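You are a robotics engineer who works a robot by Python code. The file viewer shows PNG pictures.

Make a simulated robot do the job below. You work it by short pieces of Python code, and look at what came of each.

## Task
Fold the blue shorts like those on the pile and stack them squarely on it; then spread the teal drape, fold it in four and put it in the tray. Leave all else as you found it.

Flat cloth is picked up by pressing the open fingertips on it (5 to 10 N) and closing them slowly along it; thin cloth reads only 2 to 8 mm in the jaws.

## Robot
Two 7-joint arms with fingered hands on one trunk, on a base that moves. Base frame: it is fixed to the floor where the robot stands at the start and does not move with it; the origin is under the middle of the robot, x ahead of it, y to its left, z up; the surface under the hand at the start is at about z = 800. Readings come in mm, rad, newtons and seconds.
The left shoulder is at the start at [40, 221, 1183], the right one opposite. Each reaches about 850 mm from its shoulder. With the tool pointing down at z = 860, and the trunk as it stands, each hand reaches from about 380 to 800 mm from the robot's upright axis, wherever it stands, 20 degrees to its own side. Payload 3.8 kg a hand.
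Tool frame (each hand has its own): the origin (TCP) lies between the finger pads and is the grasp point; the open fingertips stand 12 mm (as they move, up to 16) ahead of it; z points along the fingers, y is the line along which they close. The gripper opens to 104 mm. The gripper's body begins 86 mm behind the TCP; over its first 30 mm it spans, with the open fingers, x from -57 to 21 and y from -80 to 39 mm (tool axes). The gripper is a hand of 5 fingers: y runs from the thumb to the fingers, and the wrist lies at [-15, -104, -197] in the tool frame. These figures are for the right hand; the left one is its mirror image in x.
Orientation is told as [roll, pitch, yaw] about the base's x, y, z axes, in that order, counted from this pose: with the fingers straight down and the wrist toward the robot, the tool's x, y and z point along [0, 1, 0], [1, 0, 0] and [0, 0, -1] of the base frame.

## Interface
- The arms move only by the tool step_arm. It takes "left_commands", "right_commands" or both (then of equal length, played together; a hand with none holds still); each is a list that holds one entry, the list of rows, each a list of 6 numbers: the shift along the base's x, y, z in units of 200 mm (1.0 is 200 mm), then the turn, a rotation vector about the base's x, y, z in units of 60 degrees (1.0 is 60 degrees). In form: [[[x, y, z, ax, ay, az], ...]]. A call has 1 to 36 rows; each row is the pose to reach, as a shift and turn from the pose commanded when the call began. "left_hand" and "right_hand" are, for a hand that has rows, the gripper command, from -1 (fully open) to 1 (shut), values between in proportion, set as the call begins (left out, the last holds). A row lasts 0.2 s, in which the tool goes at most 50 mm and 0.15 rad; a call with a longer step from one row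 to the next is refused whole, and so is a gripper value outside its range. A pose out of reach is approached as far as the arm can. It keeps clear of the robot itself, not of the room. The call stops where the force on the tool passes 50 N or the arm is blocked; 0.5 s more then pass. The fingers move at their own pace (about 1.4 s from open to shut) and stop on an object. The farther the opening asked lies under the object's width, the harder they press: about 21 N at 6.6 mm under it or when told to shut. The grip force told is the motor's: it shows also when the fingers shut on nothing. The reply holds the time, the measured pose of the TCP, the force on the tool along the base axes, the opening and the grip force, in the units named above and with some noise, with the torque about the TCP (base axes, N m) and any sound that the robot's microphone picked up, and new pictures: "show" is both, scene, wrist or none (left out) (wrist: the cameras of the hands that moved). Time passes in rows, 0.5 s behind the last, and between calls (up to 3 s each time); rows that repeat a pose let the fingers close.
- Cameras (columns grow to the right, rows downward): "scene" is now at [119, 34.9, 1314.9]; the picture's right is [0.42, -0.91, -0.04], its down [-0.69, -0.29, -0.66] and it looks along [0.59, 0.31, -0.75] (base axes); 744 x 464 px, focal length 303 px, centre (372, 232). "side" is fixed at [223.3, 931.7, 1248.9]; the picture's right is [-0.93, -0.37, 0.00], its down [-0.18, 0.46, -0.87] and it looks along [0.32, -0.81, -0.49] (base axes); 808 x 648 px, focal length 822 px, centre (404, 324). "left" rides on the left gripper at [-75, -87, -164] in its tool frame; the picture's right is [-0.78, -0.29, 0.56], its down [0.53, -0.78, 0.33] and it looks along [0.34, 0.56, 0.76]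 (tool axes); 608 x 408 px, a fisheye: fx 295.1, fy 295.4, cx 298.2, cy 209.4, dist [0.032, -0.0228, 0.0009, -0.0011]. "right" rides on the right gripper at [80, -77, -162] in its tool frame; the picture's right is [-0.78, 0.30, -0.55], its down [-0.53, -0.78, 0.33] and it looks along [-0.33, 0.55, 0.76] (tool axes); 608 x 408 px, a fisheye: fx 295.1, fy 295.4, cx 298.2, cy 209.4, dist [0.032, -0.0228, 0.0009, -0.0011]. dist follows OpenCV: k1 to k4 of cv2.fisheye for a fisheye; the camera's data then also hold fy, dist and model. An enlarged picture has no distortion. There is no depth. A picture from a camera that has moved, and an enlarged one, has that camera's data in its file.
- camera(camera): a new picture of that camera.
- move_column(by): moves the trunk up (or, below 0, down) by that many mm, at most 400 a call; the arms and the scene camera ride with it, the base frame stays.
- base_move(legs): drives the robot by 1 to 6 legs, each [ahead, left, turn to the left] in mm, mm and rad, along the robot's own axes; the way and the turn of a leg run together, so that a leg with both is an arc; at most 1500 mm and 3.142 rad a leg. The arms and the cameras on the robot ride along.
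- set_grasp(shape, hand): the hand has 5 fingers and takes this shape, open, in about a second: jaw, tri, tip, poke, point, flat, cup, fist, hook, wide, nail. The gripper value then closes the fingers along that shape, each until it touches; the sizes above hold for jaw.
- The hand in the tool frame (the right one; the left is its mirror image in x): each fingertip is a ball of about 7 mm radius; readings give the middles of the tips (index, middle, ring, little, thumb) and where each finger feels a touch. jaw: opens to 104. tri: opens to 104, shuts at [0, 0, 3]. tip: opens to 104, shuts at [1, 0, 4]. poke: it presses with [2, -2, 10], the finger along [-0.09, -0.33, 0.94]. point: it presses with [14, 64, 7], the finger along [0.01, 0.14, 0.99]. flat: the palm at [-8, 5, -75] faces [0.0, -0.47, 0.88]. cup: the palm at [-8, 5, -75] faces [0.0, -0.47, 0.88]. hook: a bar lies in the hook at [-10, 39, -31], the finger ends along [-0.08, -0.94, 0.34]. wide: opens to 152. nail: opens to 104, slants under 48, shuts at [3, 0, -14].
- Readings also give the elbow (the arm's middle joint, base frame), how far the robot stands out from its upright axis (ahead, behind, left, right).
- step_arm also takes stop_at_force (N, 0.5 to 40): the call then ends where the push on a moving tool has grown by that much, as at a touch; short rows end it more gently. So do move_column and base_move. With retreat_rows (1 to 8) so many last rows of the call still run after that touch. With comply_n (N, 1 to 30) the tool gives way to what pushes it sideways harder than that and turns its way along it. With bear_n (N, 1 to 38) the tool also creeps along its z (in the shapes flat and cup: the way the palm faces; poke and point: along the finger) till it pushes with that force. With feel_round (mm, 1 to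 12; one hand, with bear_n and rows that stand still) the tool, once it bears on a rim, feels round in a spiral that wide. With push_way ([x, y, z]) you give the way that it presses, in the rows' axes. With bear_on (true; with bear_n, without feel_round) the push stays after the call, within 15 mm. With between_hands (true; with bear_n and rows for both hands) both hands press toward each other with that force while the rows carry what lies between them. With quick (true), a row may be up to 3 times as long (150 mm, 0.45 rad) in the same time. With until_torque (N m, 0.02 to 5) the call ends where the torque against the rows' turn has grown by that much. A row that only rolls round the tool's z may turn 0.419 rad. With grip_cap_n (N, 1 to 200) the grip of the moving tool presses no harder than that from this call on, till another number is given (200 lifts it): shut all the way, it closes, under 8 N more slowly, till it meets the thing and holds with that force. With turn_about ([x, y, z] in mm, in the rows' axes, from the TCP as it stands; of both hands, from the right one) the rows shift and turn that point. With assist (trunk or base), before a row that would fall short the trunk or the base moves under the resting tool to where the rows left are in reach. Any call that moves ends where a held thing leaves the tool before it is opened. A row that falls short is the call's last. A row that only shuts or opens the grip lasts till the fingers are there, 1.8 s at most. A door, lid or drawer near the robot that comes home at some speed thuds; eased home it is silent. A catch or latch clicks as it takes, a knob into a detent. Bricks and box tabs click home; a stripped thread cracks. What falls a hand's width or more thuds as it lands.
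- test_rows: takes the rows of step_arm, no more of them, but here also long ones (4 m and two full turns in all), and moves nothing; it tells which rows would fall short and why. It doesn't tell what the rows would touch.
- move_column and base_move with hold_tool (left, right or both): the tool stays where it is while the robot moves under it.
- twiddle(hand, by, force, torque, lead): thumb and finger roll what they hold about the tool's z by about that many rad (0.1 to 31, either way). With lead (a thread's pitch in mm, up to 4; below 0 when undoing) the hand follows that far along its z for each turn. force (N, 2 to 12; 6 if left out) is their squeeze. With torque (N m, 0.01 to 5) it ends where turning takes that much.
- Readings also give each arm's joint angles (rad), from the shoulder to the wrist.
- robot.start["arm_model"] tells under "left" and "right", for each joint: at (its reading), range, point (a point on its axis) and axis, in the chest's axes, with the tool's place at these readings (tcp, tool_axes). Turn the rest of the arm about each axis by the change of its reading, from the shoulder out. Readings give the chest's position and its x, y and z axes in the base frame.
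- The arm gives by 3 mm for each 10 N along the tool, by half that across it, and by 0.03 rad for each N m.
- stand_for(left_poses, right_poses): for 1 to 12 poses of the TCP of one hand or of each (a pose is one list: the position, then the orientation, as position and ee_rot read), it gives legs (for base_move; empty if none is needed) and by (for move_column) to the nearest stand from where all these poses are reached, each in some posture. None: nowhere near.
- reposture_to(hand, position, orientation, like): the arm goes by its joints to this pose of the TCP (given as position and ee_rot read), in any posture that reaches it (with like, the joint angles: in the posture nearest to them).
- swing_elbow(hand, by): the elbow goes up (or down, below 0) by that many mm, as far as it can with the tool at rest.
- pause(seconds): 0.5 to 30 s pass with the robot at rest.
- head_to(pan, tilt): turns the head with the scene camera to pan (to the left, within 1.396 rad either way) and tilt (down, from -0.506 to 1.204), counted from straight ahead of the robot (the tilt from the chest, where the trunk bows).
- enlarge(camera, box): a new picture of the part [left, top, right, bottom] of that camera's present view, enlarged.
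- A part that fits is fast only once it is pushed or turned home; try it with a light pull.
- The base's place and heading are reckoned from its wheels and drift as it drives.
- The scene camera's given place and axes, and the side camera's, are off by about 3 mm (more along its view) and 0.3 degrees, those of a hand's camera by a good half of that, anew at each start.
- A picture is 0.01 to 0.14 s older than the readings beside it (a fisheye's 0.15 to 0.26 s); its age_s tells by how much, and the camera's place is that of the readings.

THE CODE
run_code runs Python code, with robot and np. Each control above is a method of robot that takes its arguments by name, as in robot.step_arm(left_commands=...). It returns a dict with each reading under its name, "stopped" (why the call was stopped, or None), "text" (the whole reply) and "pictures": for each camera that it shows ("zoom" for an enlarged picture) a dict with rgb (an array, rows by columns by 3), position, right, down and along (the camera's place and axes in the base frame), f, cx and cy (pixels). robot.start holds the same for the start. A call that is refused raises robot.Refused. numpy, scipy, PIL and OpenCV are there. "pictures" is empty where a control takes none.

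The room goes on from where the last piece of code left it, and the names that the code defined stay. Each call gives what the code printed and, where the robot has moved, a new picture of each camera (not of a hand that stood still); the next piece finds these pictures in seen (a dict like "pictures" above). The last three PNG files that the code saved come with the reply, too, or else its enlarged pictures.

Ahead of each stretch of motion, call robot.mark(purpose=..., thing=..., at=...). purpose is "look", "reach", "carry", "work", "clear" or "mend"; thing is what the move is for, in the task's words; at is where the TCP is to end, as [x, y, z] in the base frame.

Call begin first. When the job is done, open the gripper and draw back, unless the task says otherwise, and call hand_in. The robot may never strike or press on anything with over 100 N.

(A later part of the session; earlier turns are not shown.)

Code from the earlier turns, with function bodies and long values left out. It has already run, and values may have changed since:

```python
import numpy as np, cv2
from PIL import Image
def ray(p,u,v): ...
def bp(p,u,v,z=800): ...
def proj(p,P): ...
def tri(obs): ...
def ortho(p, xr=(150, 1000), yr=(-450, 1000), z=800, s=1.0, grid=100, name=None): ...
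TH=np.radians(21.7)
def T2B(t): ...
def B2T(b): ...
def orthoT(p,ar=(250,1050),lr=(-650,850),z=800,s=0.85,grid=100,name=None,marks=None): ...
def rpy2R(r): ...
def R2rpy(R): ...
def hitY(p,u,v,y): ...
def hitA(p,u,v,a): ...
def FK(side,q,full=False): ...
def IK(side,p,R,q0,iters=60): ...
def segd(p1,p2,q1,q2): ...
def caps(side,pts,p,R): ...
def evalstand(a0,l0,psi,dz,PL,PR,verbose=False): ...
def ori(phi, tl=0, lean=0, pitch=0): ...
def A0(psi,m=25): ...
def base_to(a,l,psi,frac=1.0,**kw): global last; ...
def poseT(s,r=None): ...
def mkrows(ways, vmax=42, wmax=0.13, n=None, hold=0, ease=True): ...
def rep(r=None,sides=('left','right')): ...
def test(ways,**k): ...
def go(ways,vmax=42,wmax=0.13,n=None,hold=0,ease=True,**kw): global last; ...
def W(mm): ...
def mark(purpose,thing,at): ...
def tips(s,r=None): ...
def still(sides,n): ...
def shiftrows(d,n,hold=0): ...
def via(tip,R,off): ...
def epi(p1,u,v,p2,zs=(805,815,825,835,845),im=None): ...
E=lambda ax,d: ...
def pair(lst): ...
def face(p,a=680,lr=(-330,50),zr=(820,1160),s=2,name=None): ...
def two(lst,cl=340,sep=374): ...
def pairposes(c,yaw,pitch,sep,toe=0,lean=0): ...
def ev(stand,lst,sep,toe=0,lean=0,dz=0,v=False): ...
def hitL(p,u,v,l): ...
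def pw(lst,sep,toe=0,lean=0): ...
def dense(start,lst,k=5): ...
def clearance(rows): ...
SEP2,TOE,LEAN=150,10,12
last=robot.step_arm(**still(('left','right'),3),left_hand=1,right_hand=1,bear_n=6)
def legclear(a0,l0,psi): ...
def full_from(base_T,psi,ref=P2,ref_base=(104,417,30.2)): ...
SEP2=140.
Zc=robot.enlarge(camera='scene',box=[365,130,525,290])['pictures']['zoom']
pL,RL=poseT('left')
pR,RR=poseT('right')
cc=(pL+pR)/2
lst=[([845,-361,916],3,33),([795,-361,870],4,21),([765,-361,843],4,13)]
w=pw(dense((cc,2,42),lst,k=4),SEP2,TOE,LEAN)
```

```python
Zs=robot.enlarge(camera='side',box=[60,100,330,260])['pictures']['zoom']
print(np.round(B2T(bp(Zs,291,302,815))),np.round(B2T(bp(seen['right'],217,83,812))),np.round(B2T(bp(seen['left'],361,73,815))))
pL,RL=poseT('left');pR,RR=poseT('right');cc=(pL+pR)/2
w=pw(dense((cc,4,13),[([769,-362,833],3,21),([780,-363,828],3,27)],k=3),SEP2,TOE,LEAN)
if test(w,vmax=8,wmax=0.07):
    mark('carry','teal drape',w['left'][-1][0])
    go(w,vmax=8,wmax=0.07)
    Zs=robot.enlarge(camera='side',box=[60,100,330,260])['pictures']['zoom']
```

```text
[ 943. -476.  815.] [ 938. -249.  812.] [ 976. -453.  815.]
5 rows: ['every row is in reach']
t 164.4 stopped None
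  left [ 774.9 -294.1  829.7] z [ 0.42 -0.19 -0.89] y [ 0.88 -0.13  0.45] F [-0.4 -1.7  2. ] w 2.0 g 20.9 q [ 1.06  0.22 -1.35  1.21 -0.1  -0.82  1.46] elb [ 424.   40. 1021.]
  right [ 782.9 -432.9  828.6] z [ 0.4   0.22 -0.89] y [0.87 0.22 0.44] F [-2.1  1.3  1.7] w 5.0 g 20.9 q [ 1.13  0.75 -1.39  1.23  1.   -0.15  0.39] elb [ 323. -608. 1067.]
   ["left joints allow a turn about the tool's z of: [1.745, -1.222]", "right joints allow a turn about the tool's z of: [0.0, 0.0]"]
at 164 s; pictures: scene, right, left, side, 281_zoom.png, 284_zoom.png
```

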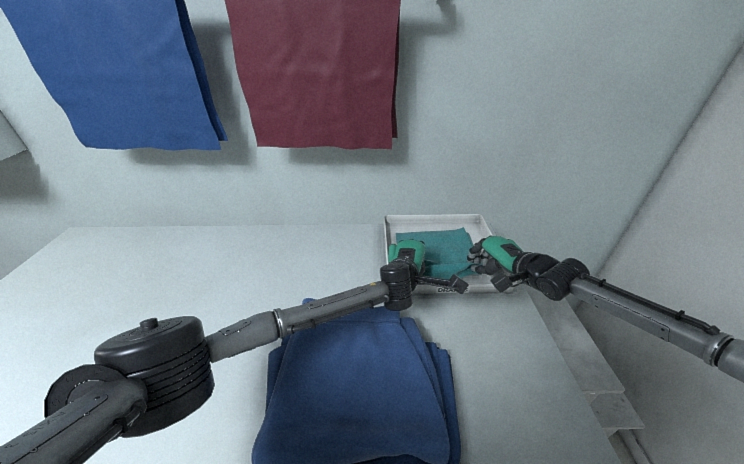

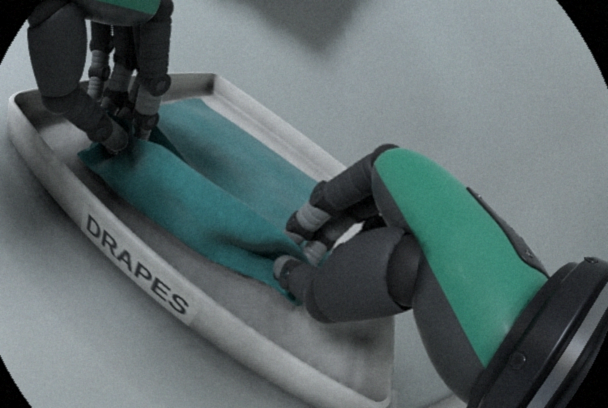

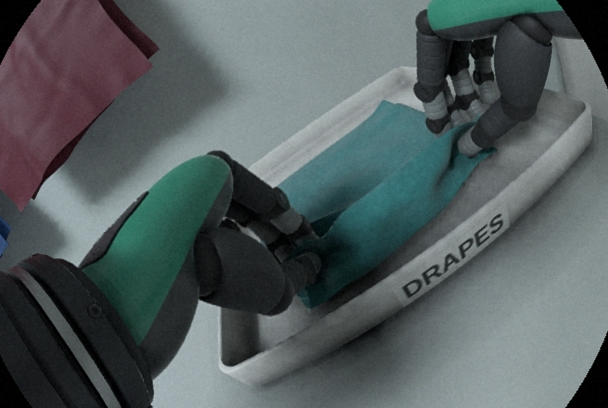

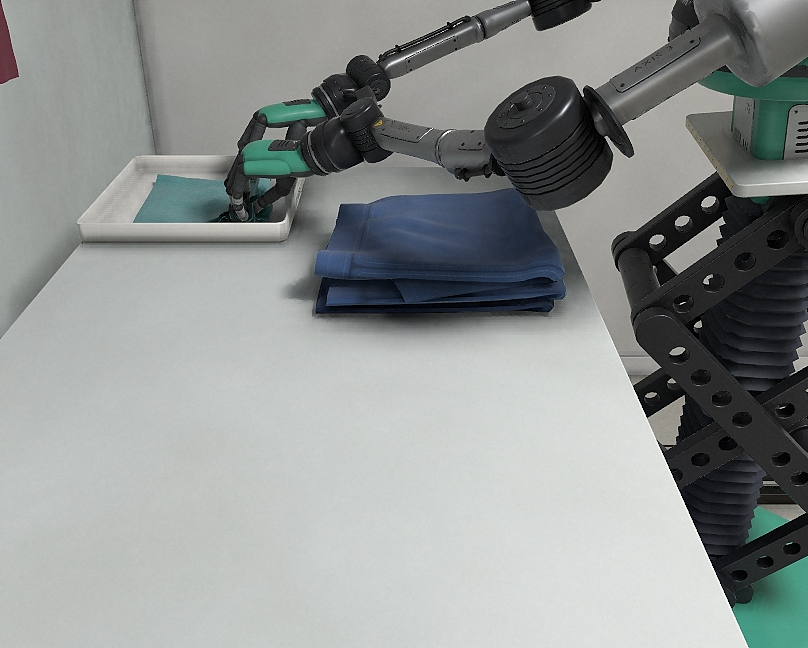

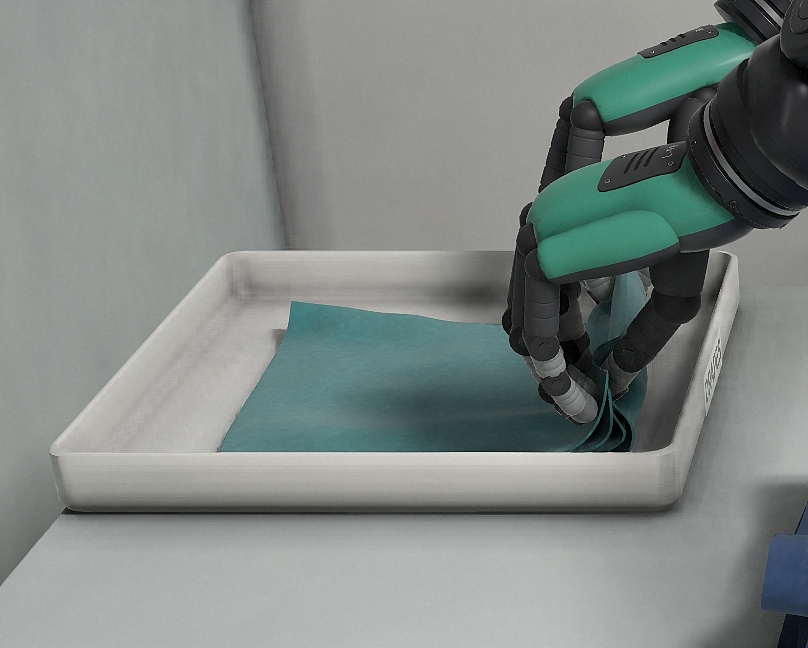

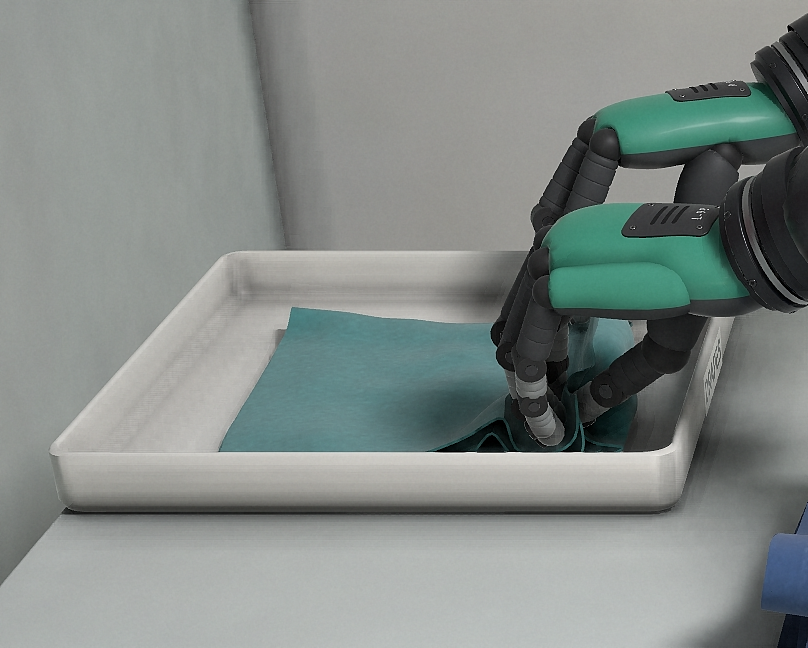

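```python
Zs=robot.enlarge(camera='side',box=[60,100,330,260])['pictures']['zoom']
Zc=robot.enlarge(camera='scene',box=[370,200,530,300])['pictures']['zoom']
Zk=robot.enlarge(camera='side',box=[580,200,808,480])['pictures']['zoom']
sd=seen['side']
for l_ in (-90,-105,-120): print('column pin',np.round(hitL(sd,635,328,l_)))
print('far pin',np.round(hitL(sd,612,243,-275)))
print('table edge',np.round(B2T(bp(sd,660,446,800))),np.round(B2T(bp(sd,600,310,800))))
print('tray near rim',np.round(B2T(bp(sd,284,223,832))),'far rim',np.round(B2T(bp(sd,78,222,832))))
X,e=tri([(Zs,291,308),(seen['left'],382,100)]);print('far right corner',np.round(B2T(X)),e)
```

```text
column pin [267. -90. 750.]
column pin [ 262. -105.  741.]
column pin [ 258. -120.  733.]
far pin [ 258. -275.  781.]
table edge [326. 207. 800.] [326. -44. 800.]
tray near rim [ 708. -226.  832.] far rim [ 981. -230.  832.]
far right corner [ 933. -441.  829.] [5.3, 5.3]
at 164 s; pictures: 286_zoom.png, 287_zoom.png, 288_zoom.png
```

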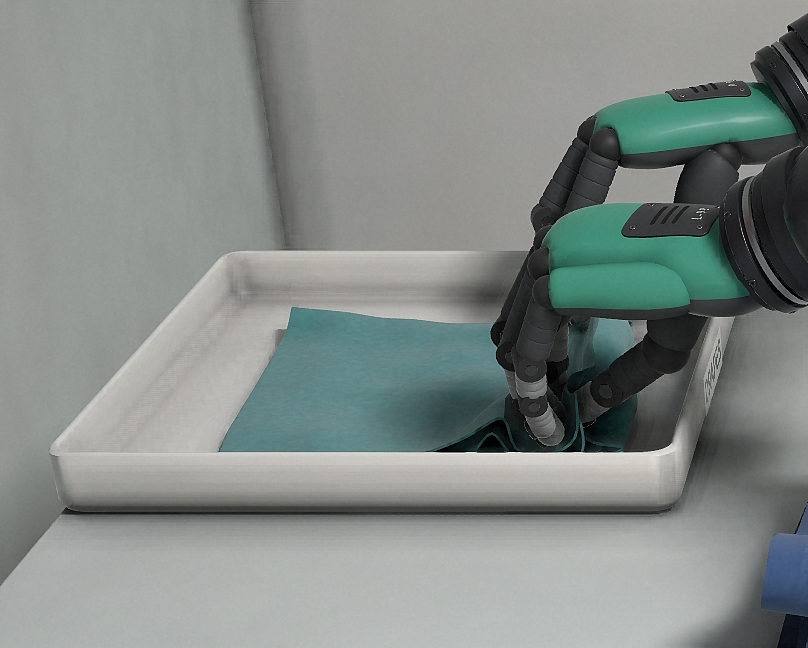

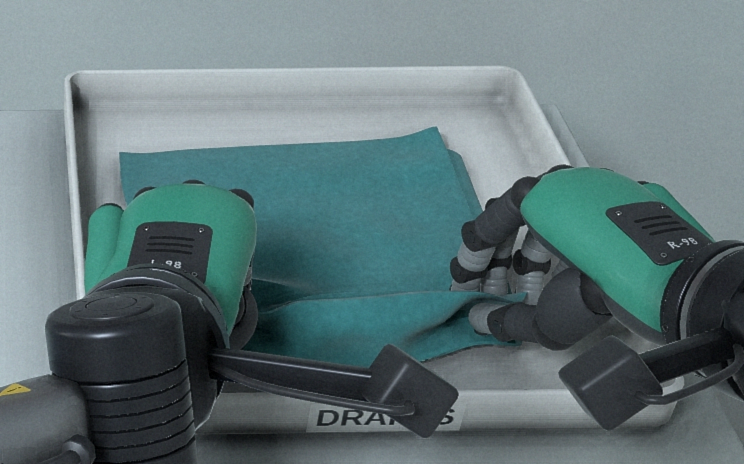

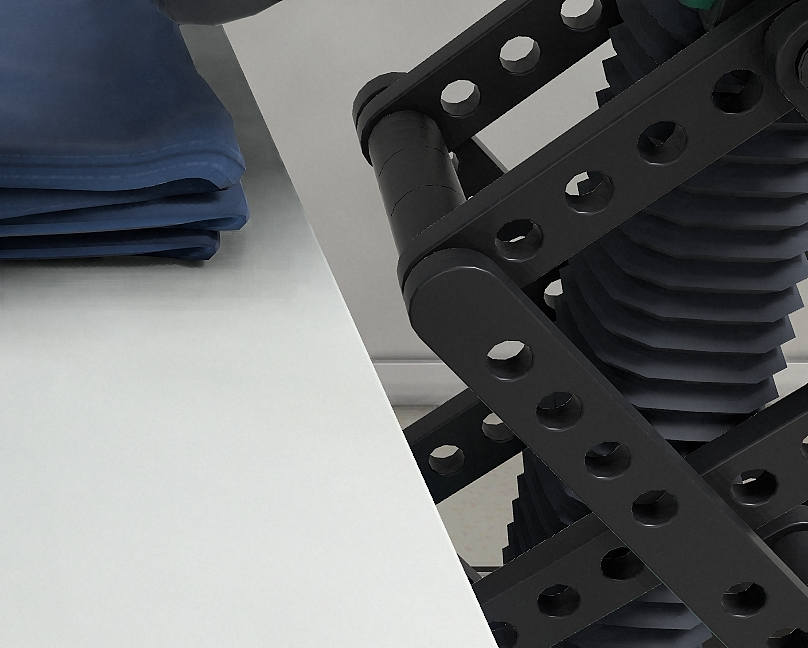

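```python
pL,RL=poseT('left');pR,RR=poseT('right');cc=(pL+pR)/2
w=pw(dense((cc,3,27),[([795,-363,875],3,30),([860,-364,965],2,38),([932,-365,1036],1,44)],k=3),SEP2,TOE,LEAN)
if test(w,vmax=22):
    mark('mend','teal drape',w['left'][-1][0])
    go(w,vmax=22)
    x,y,h=last['robot x, y, heading'];b=B2T([x,y,0])
    mark('mend','teal drape',w['left'][-1][0]+[28,0,0])
    r=base_to(b[0]+28,b[1],np.degrees(h-TH));rep()
    robot.enlarge(camera='side',box=[60,20,330,260]);
```

```text
14 rows: ['every row is in reach']
t 168.7 stopped None
  left [ 932.3 -294.8 1034.8] z [ 0.66 -0.19 -0.73] y [ 0.71 -0.16  0.68] F [ 0.2 -1.9  1.6] w 2.0 g 21.3 q [ 1.45 -0.05 -1.29  0.56 -0.03 -0.44  1.31] elb [ 459.  -42. 1129.]
  right [ 934.3 -436.  1035.4] z [ 0.65  0.21 -0.73] y [0.7  0.19 0.68] F [-1.9  0.2  1.2] w 5.0 g 20.3 q [ 1.74  0.31 -2.28  0.58  1.1   0.26  1.07] elb [ 417. -506. 1186.]
   ["left joints allow a turn about the tool's z of: [0.349, -0.349]", "right joints allow a turn about the tool's z of: [0.0, -0.175]"]
leg [27.872  2.677  0.   ] stopped None -> base T [ 147. -191.] -5.4
t 170.3 stopped None
  left [ 959.1 -295.5 1035. ] z [ 0.66 -0.19 -0.73] y [ 0.71 -0.16  0.68] F [ 0.4 -1.7  1.3] w 2.0 g 21.1 q [ 1.45 -0.05 -1.29  0.56 -0.03 -0.44  1.31] elb [ 487.  -42. 1129.]
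  right [ 961.6 -436.6 1036.1] z [ 0.65  0.21 -0.73] y [0.7  0.19 0.69] F [-1.8  0.1  1. ] w 5.0 g 20.8 q [ 1.74  0.31 -2.28  0.58  1.1   0.26  1.07] elb [ 444. -507. 1186.]
at 170 s; pictures: scene, right, left, side, 292_zoom.png
```

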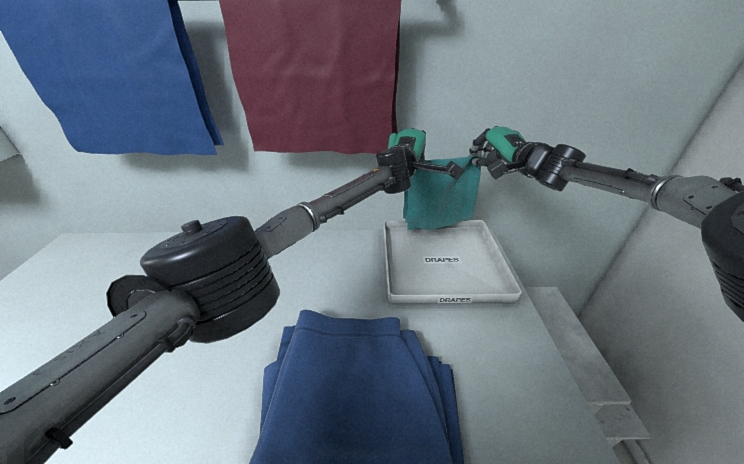

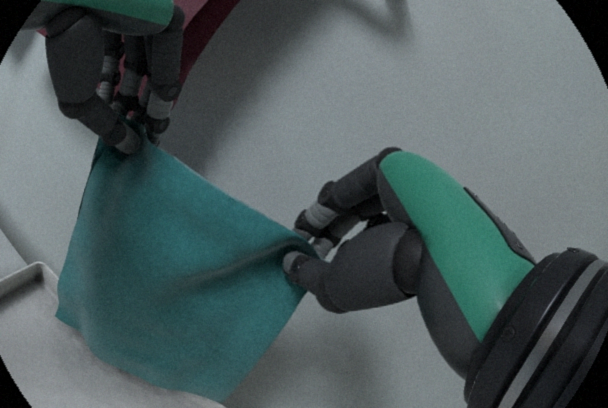

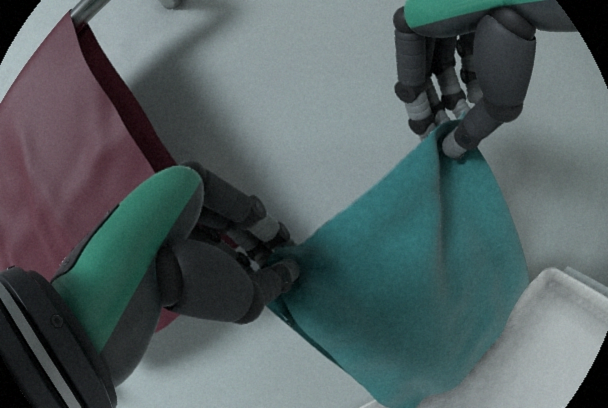

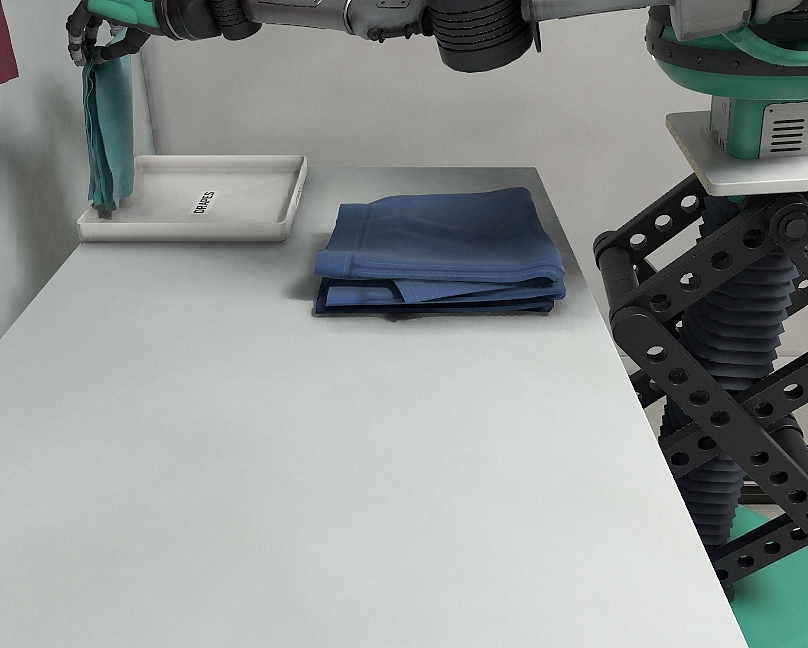

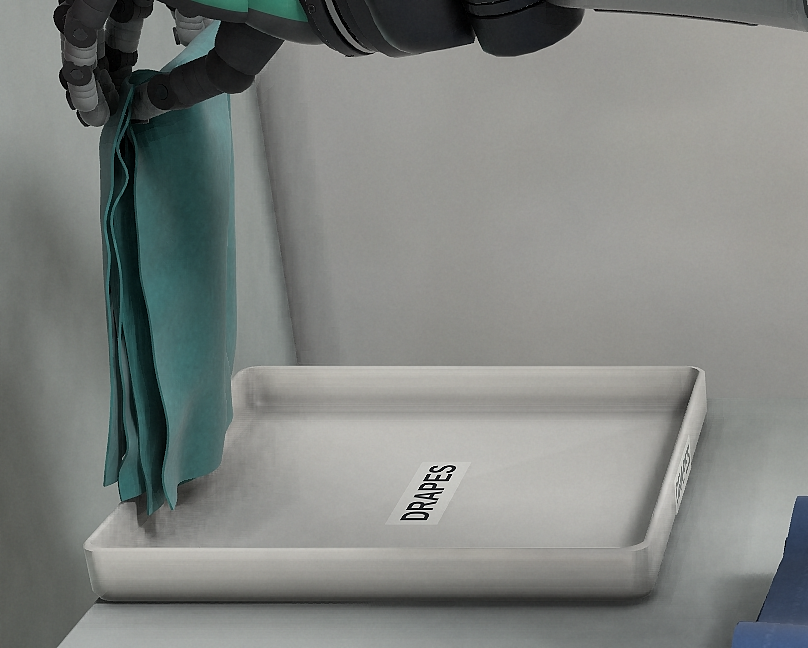

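```python
pL,RL=poseT('left');pR,RR=poseT('right');cc=(pL+pR)/2
lst=[([951,-366,1024],1,44),([948,-366,1003],1,44),([905,-366,960],2,42),([855,-366,912],2,36),([808,-366,866],3,29),([778,-366,833],3,24)]
w=pw(dense((cc,1,44),lst,k=3),SEP2,TOE,LEAN)
if test(w,vmax=15):
    mark('carry','teal drape',w['left'][-1][0])
    go(w,vmax=15)
    robot.enlarge(camera='side',box=[60,100,330,260]);
    robot.enlarge(camera='scene',box=[370,200,540,310]);
    print(np.round(tips('left')),np.round(tips('right')))
```

```text
22 rows: ['every row is in reach']
t 178.3 stopped None
  left [ 774.5 -295.5  832.6] z [ 0.38 -0.19 -0.91] y [ 0.91 -0.12  0.4 ] F [ 0.8 -1.5  1.1] w 2.0 g 20.7 q [ 1.04  0.26 -1.35  1.34 -0.04 -0.92  1.43] elb [ 448.   52. 1019.]
  right [ 782.  -435.8  833.6] z [ 0.36  0.23 -0.91] y [0.89 0.22 0.4 ] F [-1.1 -0.8  2.6] w 5.0 g 21.1 q [ 1.02  0.83 -1.25  1.38  0.94 -0.26  0.41] elb [ 326. -625. 1060.]
   ["left joints allow a turn about the tool's z of: [1.92, -1.396]", "right joints allow a turn about the tool's z of: [2.618, 0.0]"]
[[ 785. -303.  832.]
 [ 783. -286.  831.]
 [ 782. -269.  830.]
 [ 782. -252.  840.]
 [ 772. -297.  830.]] [[ 791. -426.  836.]
 [ 796. -443.  833.]
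 [ 793. -460.  833.]
 [ 796. -478.  842.]
 [ 778. -435.  831.]]
at 178 s; pictures: scene, right, left, side, 296_zoom.png, 297_zoom.png
```

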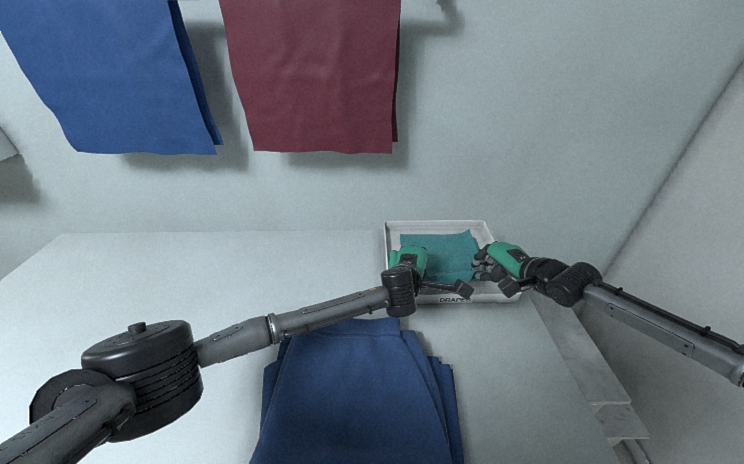

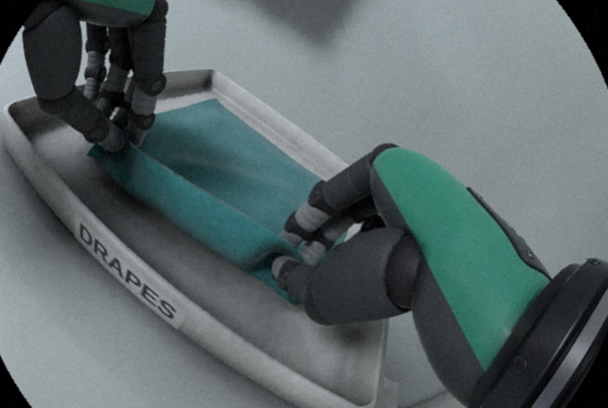

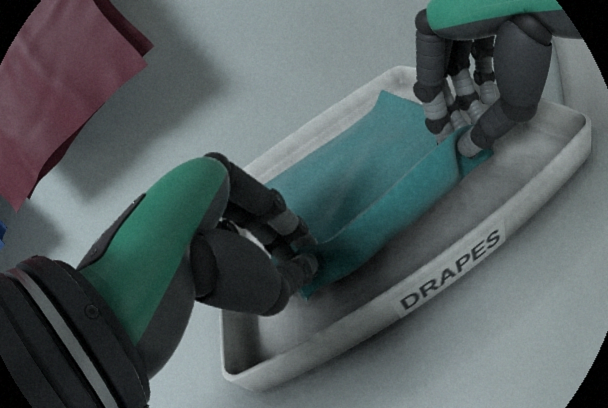

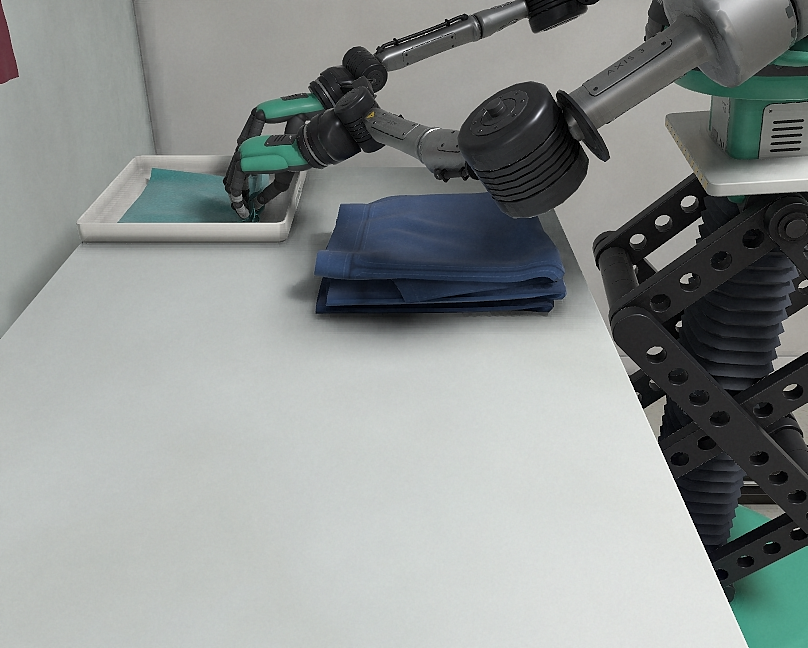

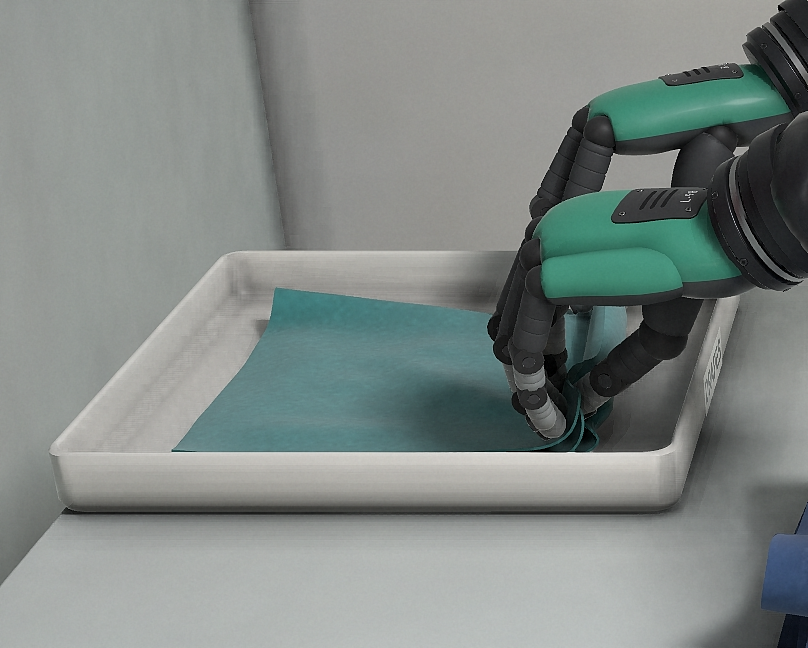

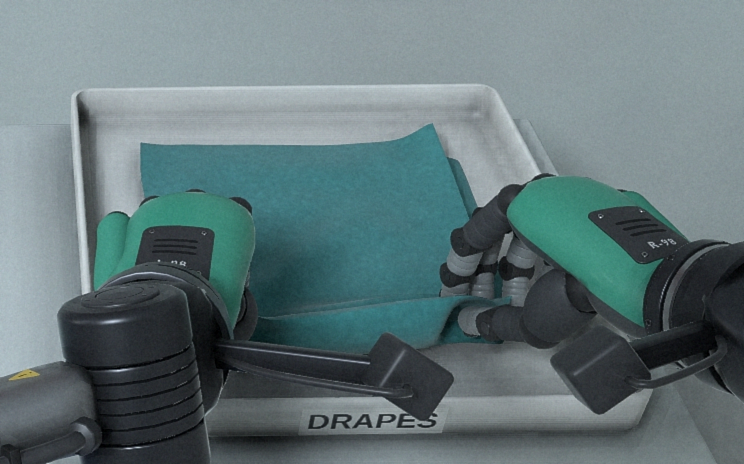

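```python
pL,RL=poseT('left');pR,RR=poseT('right');cc=(pL+pR)/2
w1=pw([([776,-366,845],3,20)],SEP2,TOE,LEAN)
w2=pw([([764,-366,872],3,20)],SEP2+4,TOE,LEAN)
w2['left'].append(([720,-250,965],ori(-5,0,-8,20)));w2['right'].append(([720,-475,965],ori(10,0,8,20)))
if test({s:w1[s]+w2[s] for s in w1},vmax=20):
    mark('clear','teal drape',[720,-250,965])
    go(w1,n=3,ease=False,left_hand=W(50),right_hand=W(50))
    go(w2,vmax=22)
    robot.enlarge(camera='side',box=[60,100,330,260]);
    Zc=robot.enlarge(camera='scene',box=[370,200,540,310])['pictures']['zoom']
```

```text
9 rows: ['every row is in reach']
t 179.4 stopped None
  left [ 772.8 -297.1  845.5] z [ 0.31 -0.19 -0.93] y [ 0.93 -0.13  0.34] F [ 0.4 -0.5  0.4] w 48.5 g 0.0 q [ 1.08  0.26 -1.32  1.35  0.11 -0.94  1.34] elb [ 455.   53. 1028.]
  right [ 779.3 -436.5  843.9] z [ 0.29  0.21 -0.93] y [0.92 0.22 0.34] F [-0.7 -0.6  0.3] w 49.2 g 0.1 q [ 1.1   0.84 -1.29  1.39  1.05 -0.36  0.36] elb [ 332. -629. 1073.]
   ["left joints allow a turn about the tool's z of: [0.873, -1.396]", "right joints allow a turn about the tool's z of: [2.443, 0.0]"]
t 181.5 stopped None
  left [ 719.2 -249.2  965. ] z [ 0.33 -0.16 -0.93] y [ 0.94 -0.03  0.34] F [ 0.2 -0.2  0.6] w 48.8 g 0.1 q [ 1.15  0.47 -1.22  1.84  0.22 -1.35  1.34] elb [ 458.  110. 1057.]
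  right [ 719.4 -474.5  965.3] z [ 0.31  0.19 -0.93] y [0.93 0.12 0.34] F [-0.4 -0.8  0.2] w 49.8 g 0.0 q [ 1.12  1.16 -1.12  1.84  0.96 -0.61  0.64] elb [ 267. -682. 1122.]
   ["left joints allow a turn about the tool's z of: [3.84, -1.92]", "right joints allow a turn about the tool's z of: [2.793, -0.175]"]
at 182 s; pictures: scene, right, left, side, 302_zoom.png, 303_zoom.png
```

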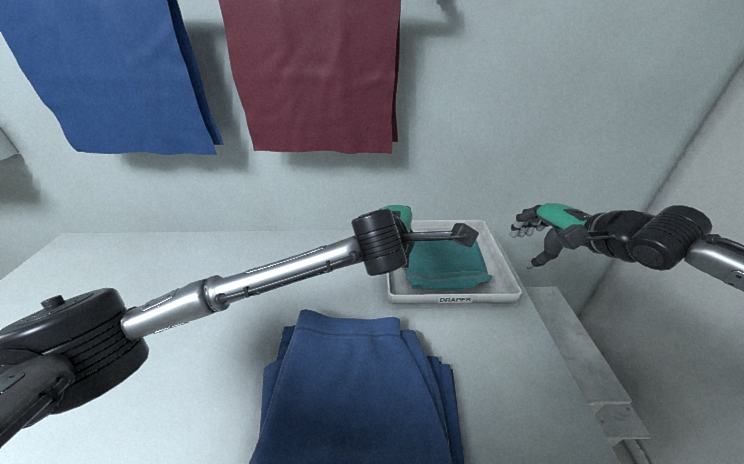

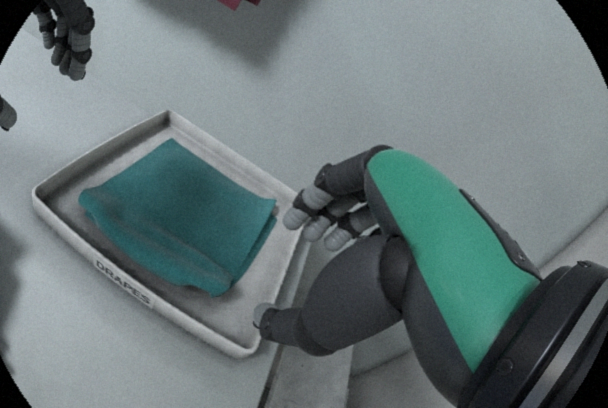

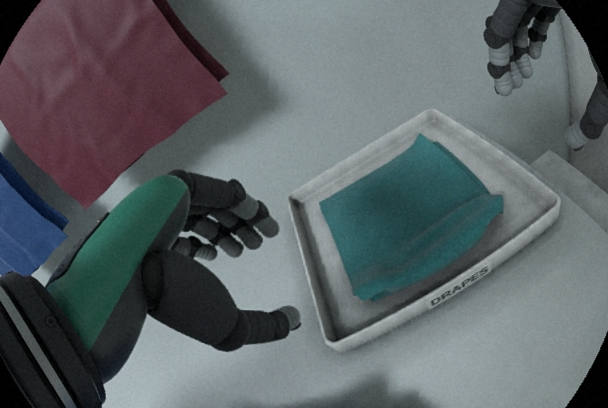

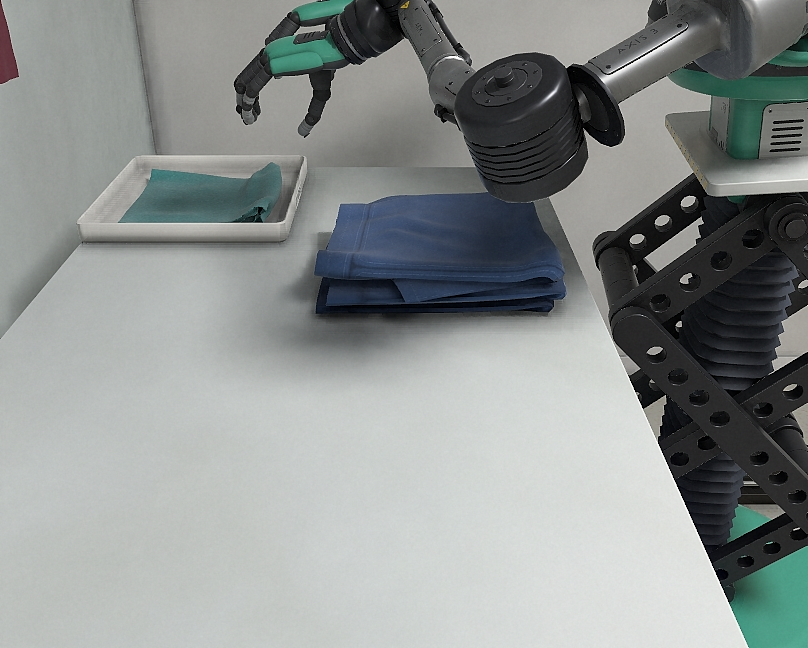

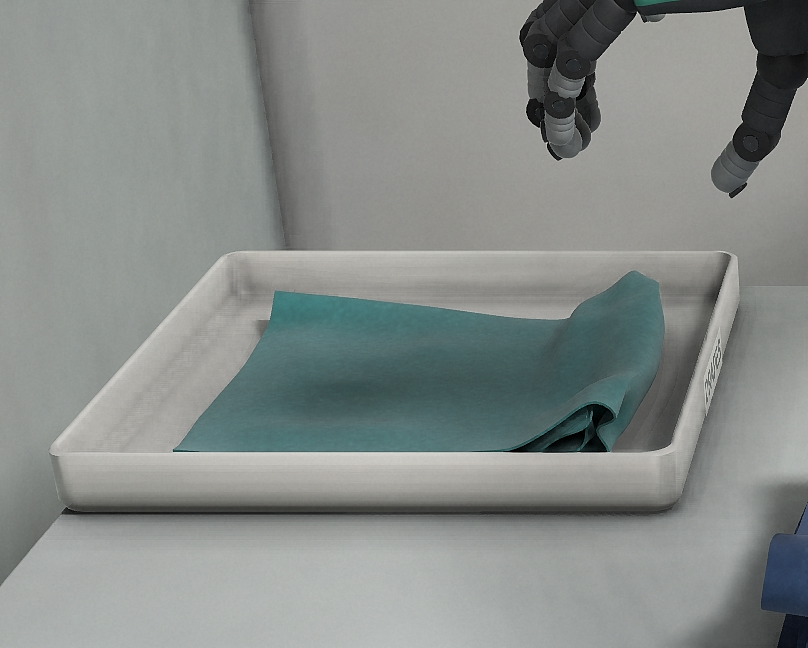

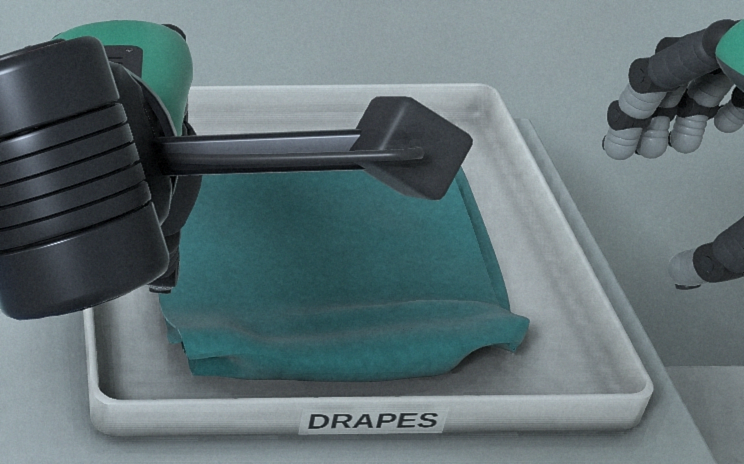

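```python
Zl=robot.enlarge(camera='left',box=[300,120,540,330])['pictures']['zoom']
Zr=robot.enlarge(camera='right',box=[60,120,300,330])['pictures']['zoom']
Zs=robot.enlarge(camera='side',box=[190,140,320,245])['pictures']['zoom']
```

```text
at 182 s; pictures: 305_zoom.png, 306_zoom.png, 307_zoom.png
```

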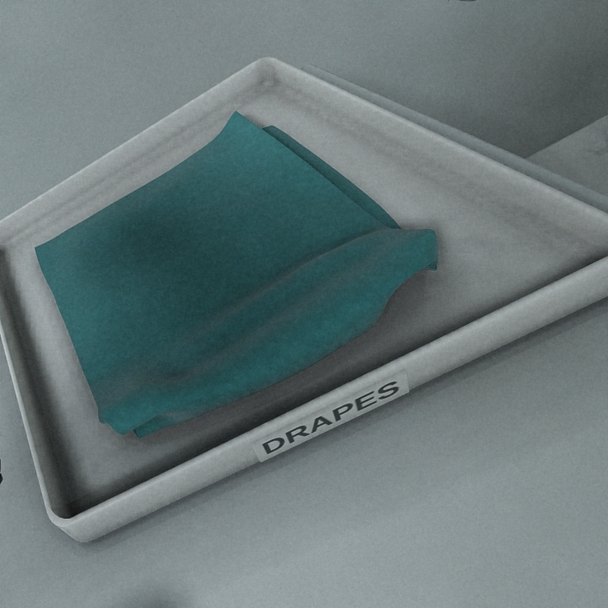

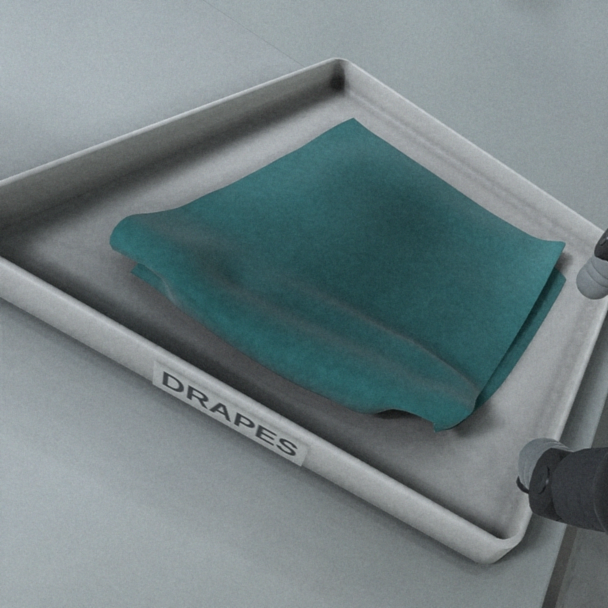

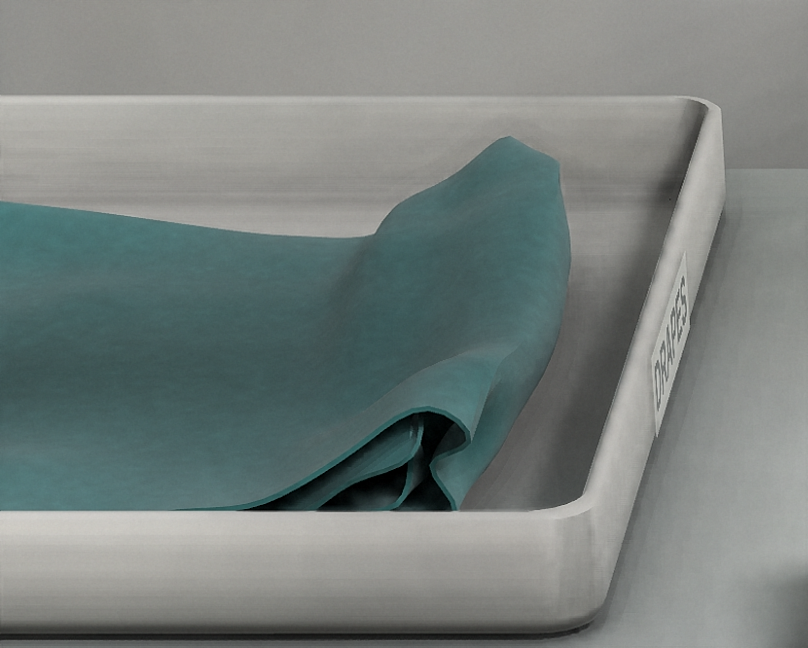

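```python
s=robot.camera(camera='scene'); sd=robot.camera(camera='side')
from PIL import Image
Image.fromarray(s['pictures']['scene']['rgb']).save('/tmp/s.png')
Image.fromarray(sd['pictures']['side']['rgb']).save('/tmp/sd.png')
print(poseT('left'),poseT('right'))
```

```text
(array([ 719.23169584, -249.19327377,  965.        ]), array([[ 0.08512947,  0.93982988,  0.33086669],
       [ 0.98640963, -0.03265949, -0.16102609],
       [-0.1405312 ,  0.34007815, -0.92983753]])) (array([ 719.42626927, -474.53457522,  965.3       ]), array([[-0.17876003,  0.93331449,  0.31139833],
       [ 0.97405008,  0.12321868,  0.1898515 ],
       [ 0.13882106,  0.33725543, -0.93112163]]))
at 182 s; pictures: s.png, sd.png
```

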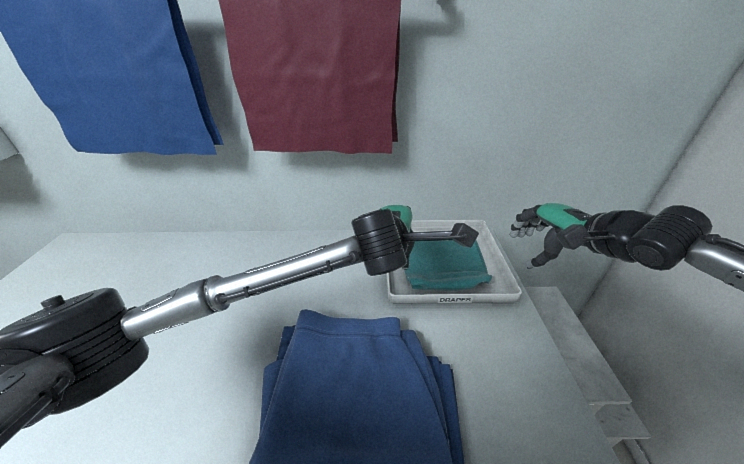

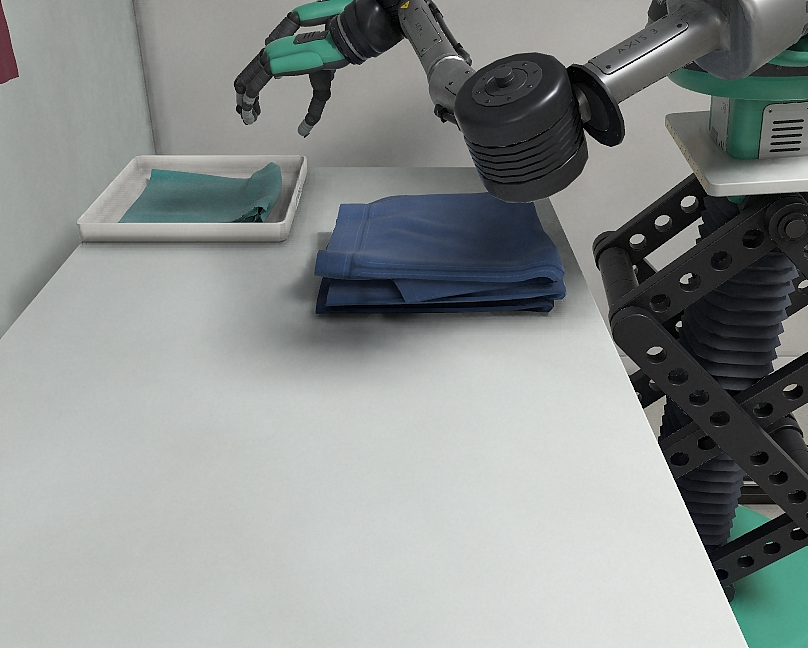

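```python
z1=robot.enlarge(camera='side',box=[180,140,320,250])['pictures']['zoom']
z2=robot.enlarge(camera='scene',box=[385,205,525,315])['pictures']['zoom']
l=robot.camera(camera='left')['pictures']['left'];r=robot.camera(camera='right')['pictures']['right']
Image.fromarray(z1['rgb']).save('/tmp/z1.png');Image.fromarray(z2['rgb']).save('/tmp/z2.png')
Image.fromarray(np.hstack([l['rgb'],r['rgb']])).save('/tmp/lr.png')
```

```text
at 182 s; pictures: z1.png, z2.png, lr.png
```

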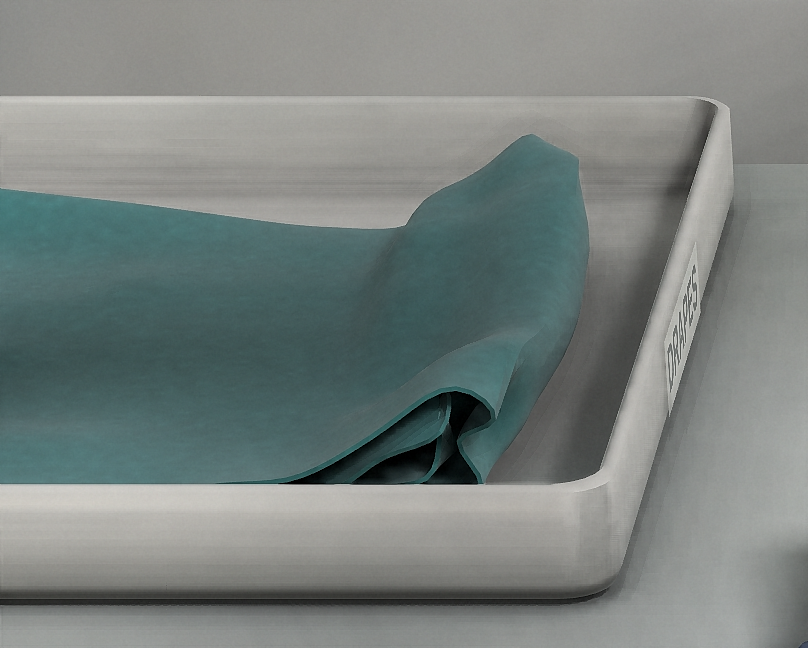

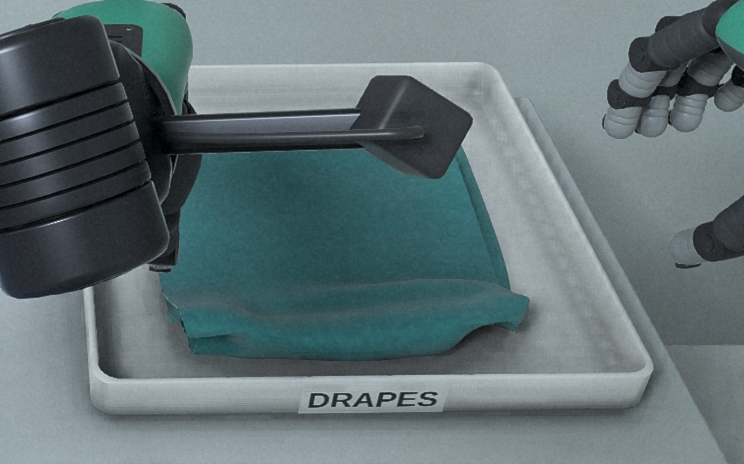

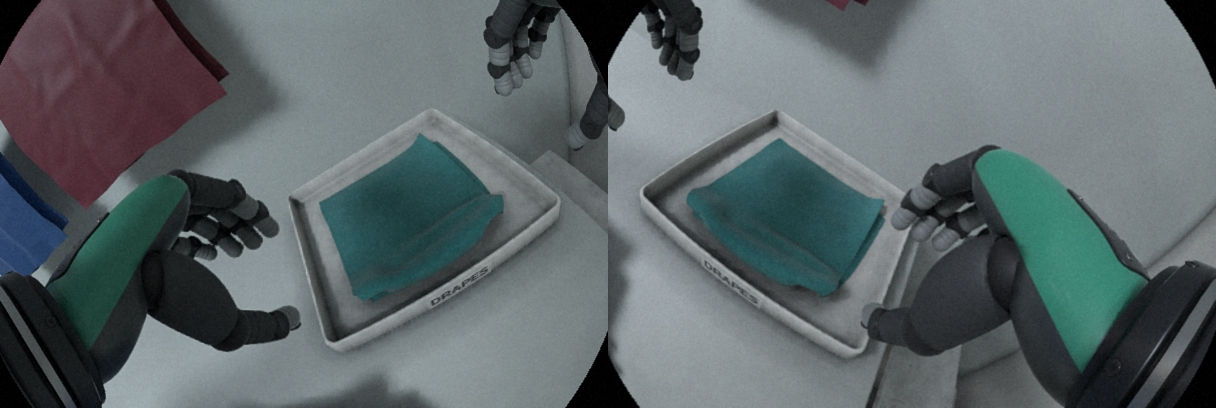

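```python
zl=robot.enlarge(camera='left',box=[325,170,525,320])['pictures']['zoom']
zr=robot.enlarge(camera='right',box=[60,165,260,315])['pictures']['zoom']
def br(im,g=1.6): return np.clip((im.astype(float)/255)**0.8*255*g,0,255).astype(np.uint8)
Image.fromarray(br(zl['rgb'])).save('/tmp/zl.png');Image.fromarray(br(zr['rgb'])).save('/tmp/zr.png')
z3=robot.enlarge(camera='side',box=[205,150,305,230])['pictures']['zoom']
Image.fromarray(br(z3['rgb'],1.3)).save('/tmp/z3.png')
print(zl['rgb'].shape,zr['rgb'].shape,z3['rgb'].shape)
print(tips('left'),tips('right'))
```

```text
(608, 608, 3) (608, 608, 3) (648, 808, 3)
[[ 749.76230675 -256.85757744  973.10433506]
 [ 751.48822085 -240.24209445  970.51842219]
 [ 752.53368319 -222.45957663  972.86556264]
 [ 751.36001367 -205.99675879  982.39489257]
 [ 688.8019671  -249.16881371  950.29622463]] [[ 749.82090384 -463.7965449   973.03633597]
 [ 751.74428299 -480.80632107  970.96314339]
 [ 755.26676814 -497.89193756  972.20161328]
 [ 756.16203656 -514.13919082  982.18335941]
 [ 689.40573927 -477.94762859  950.59051852]]
at 182 s; pictures: zl.png, zr.png, z3.png
```

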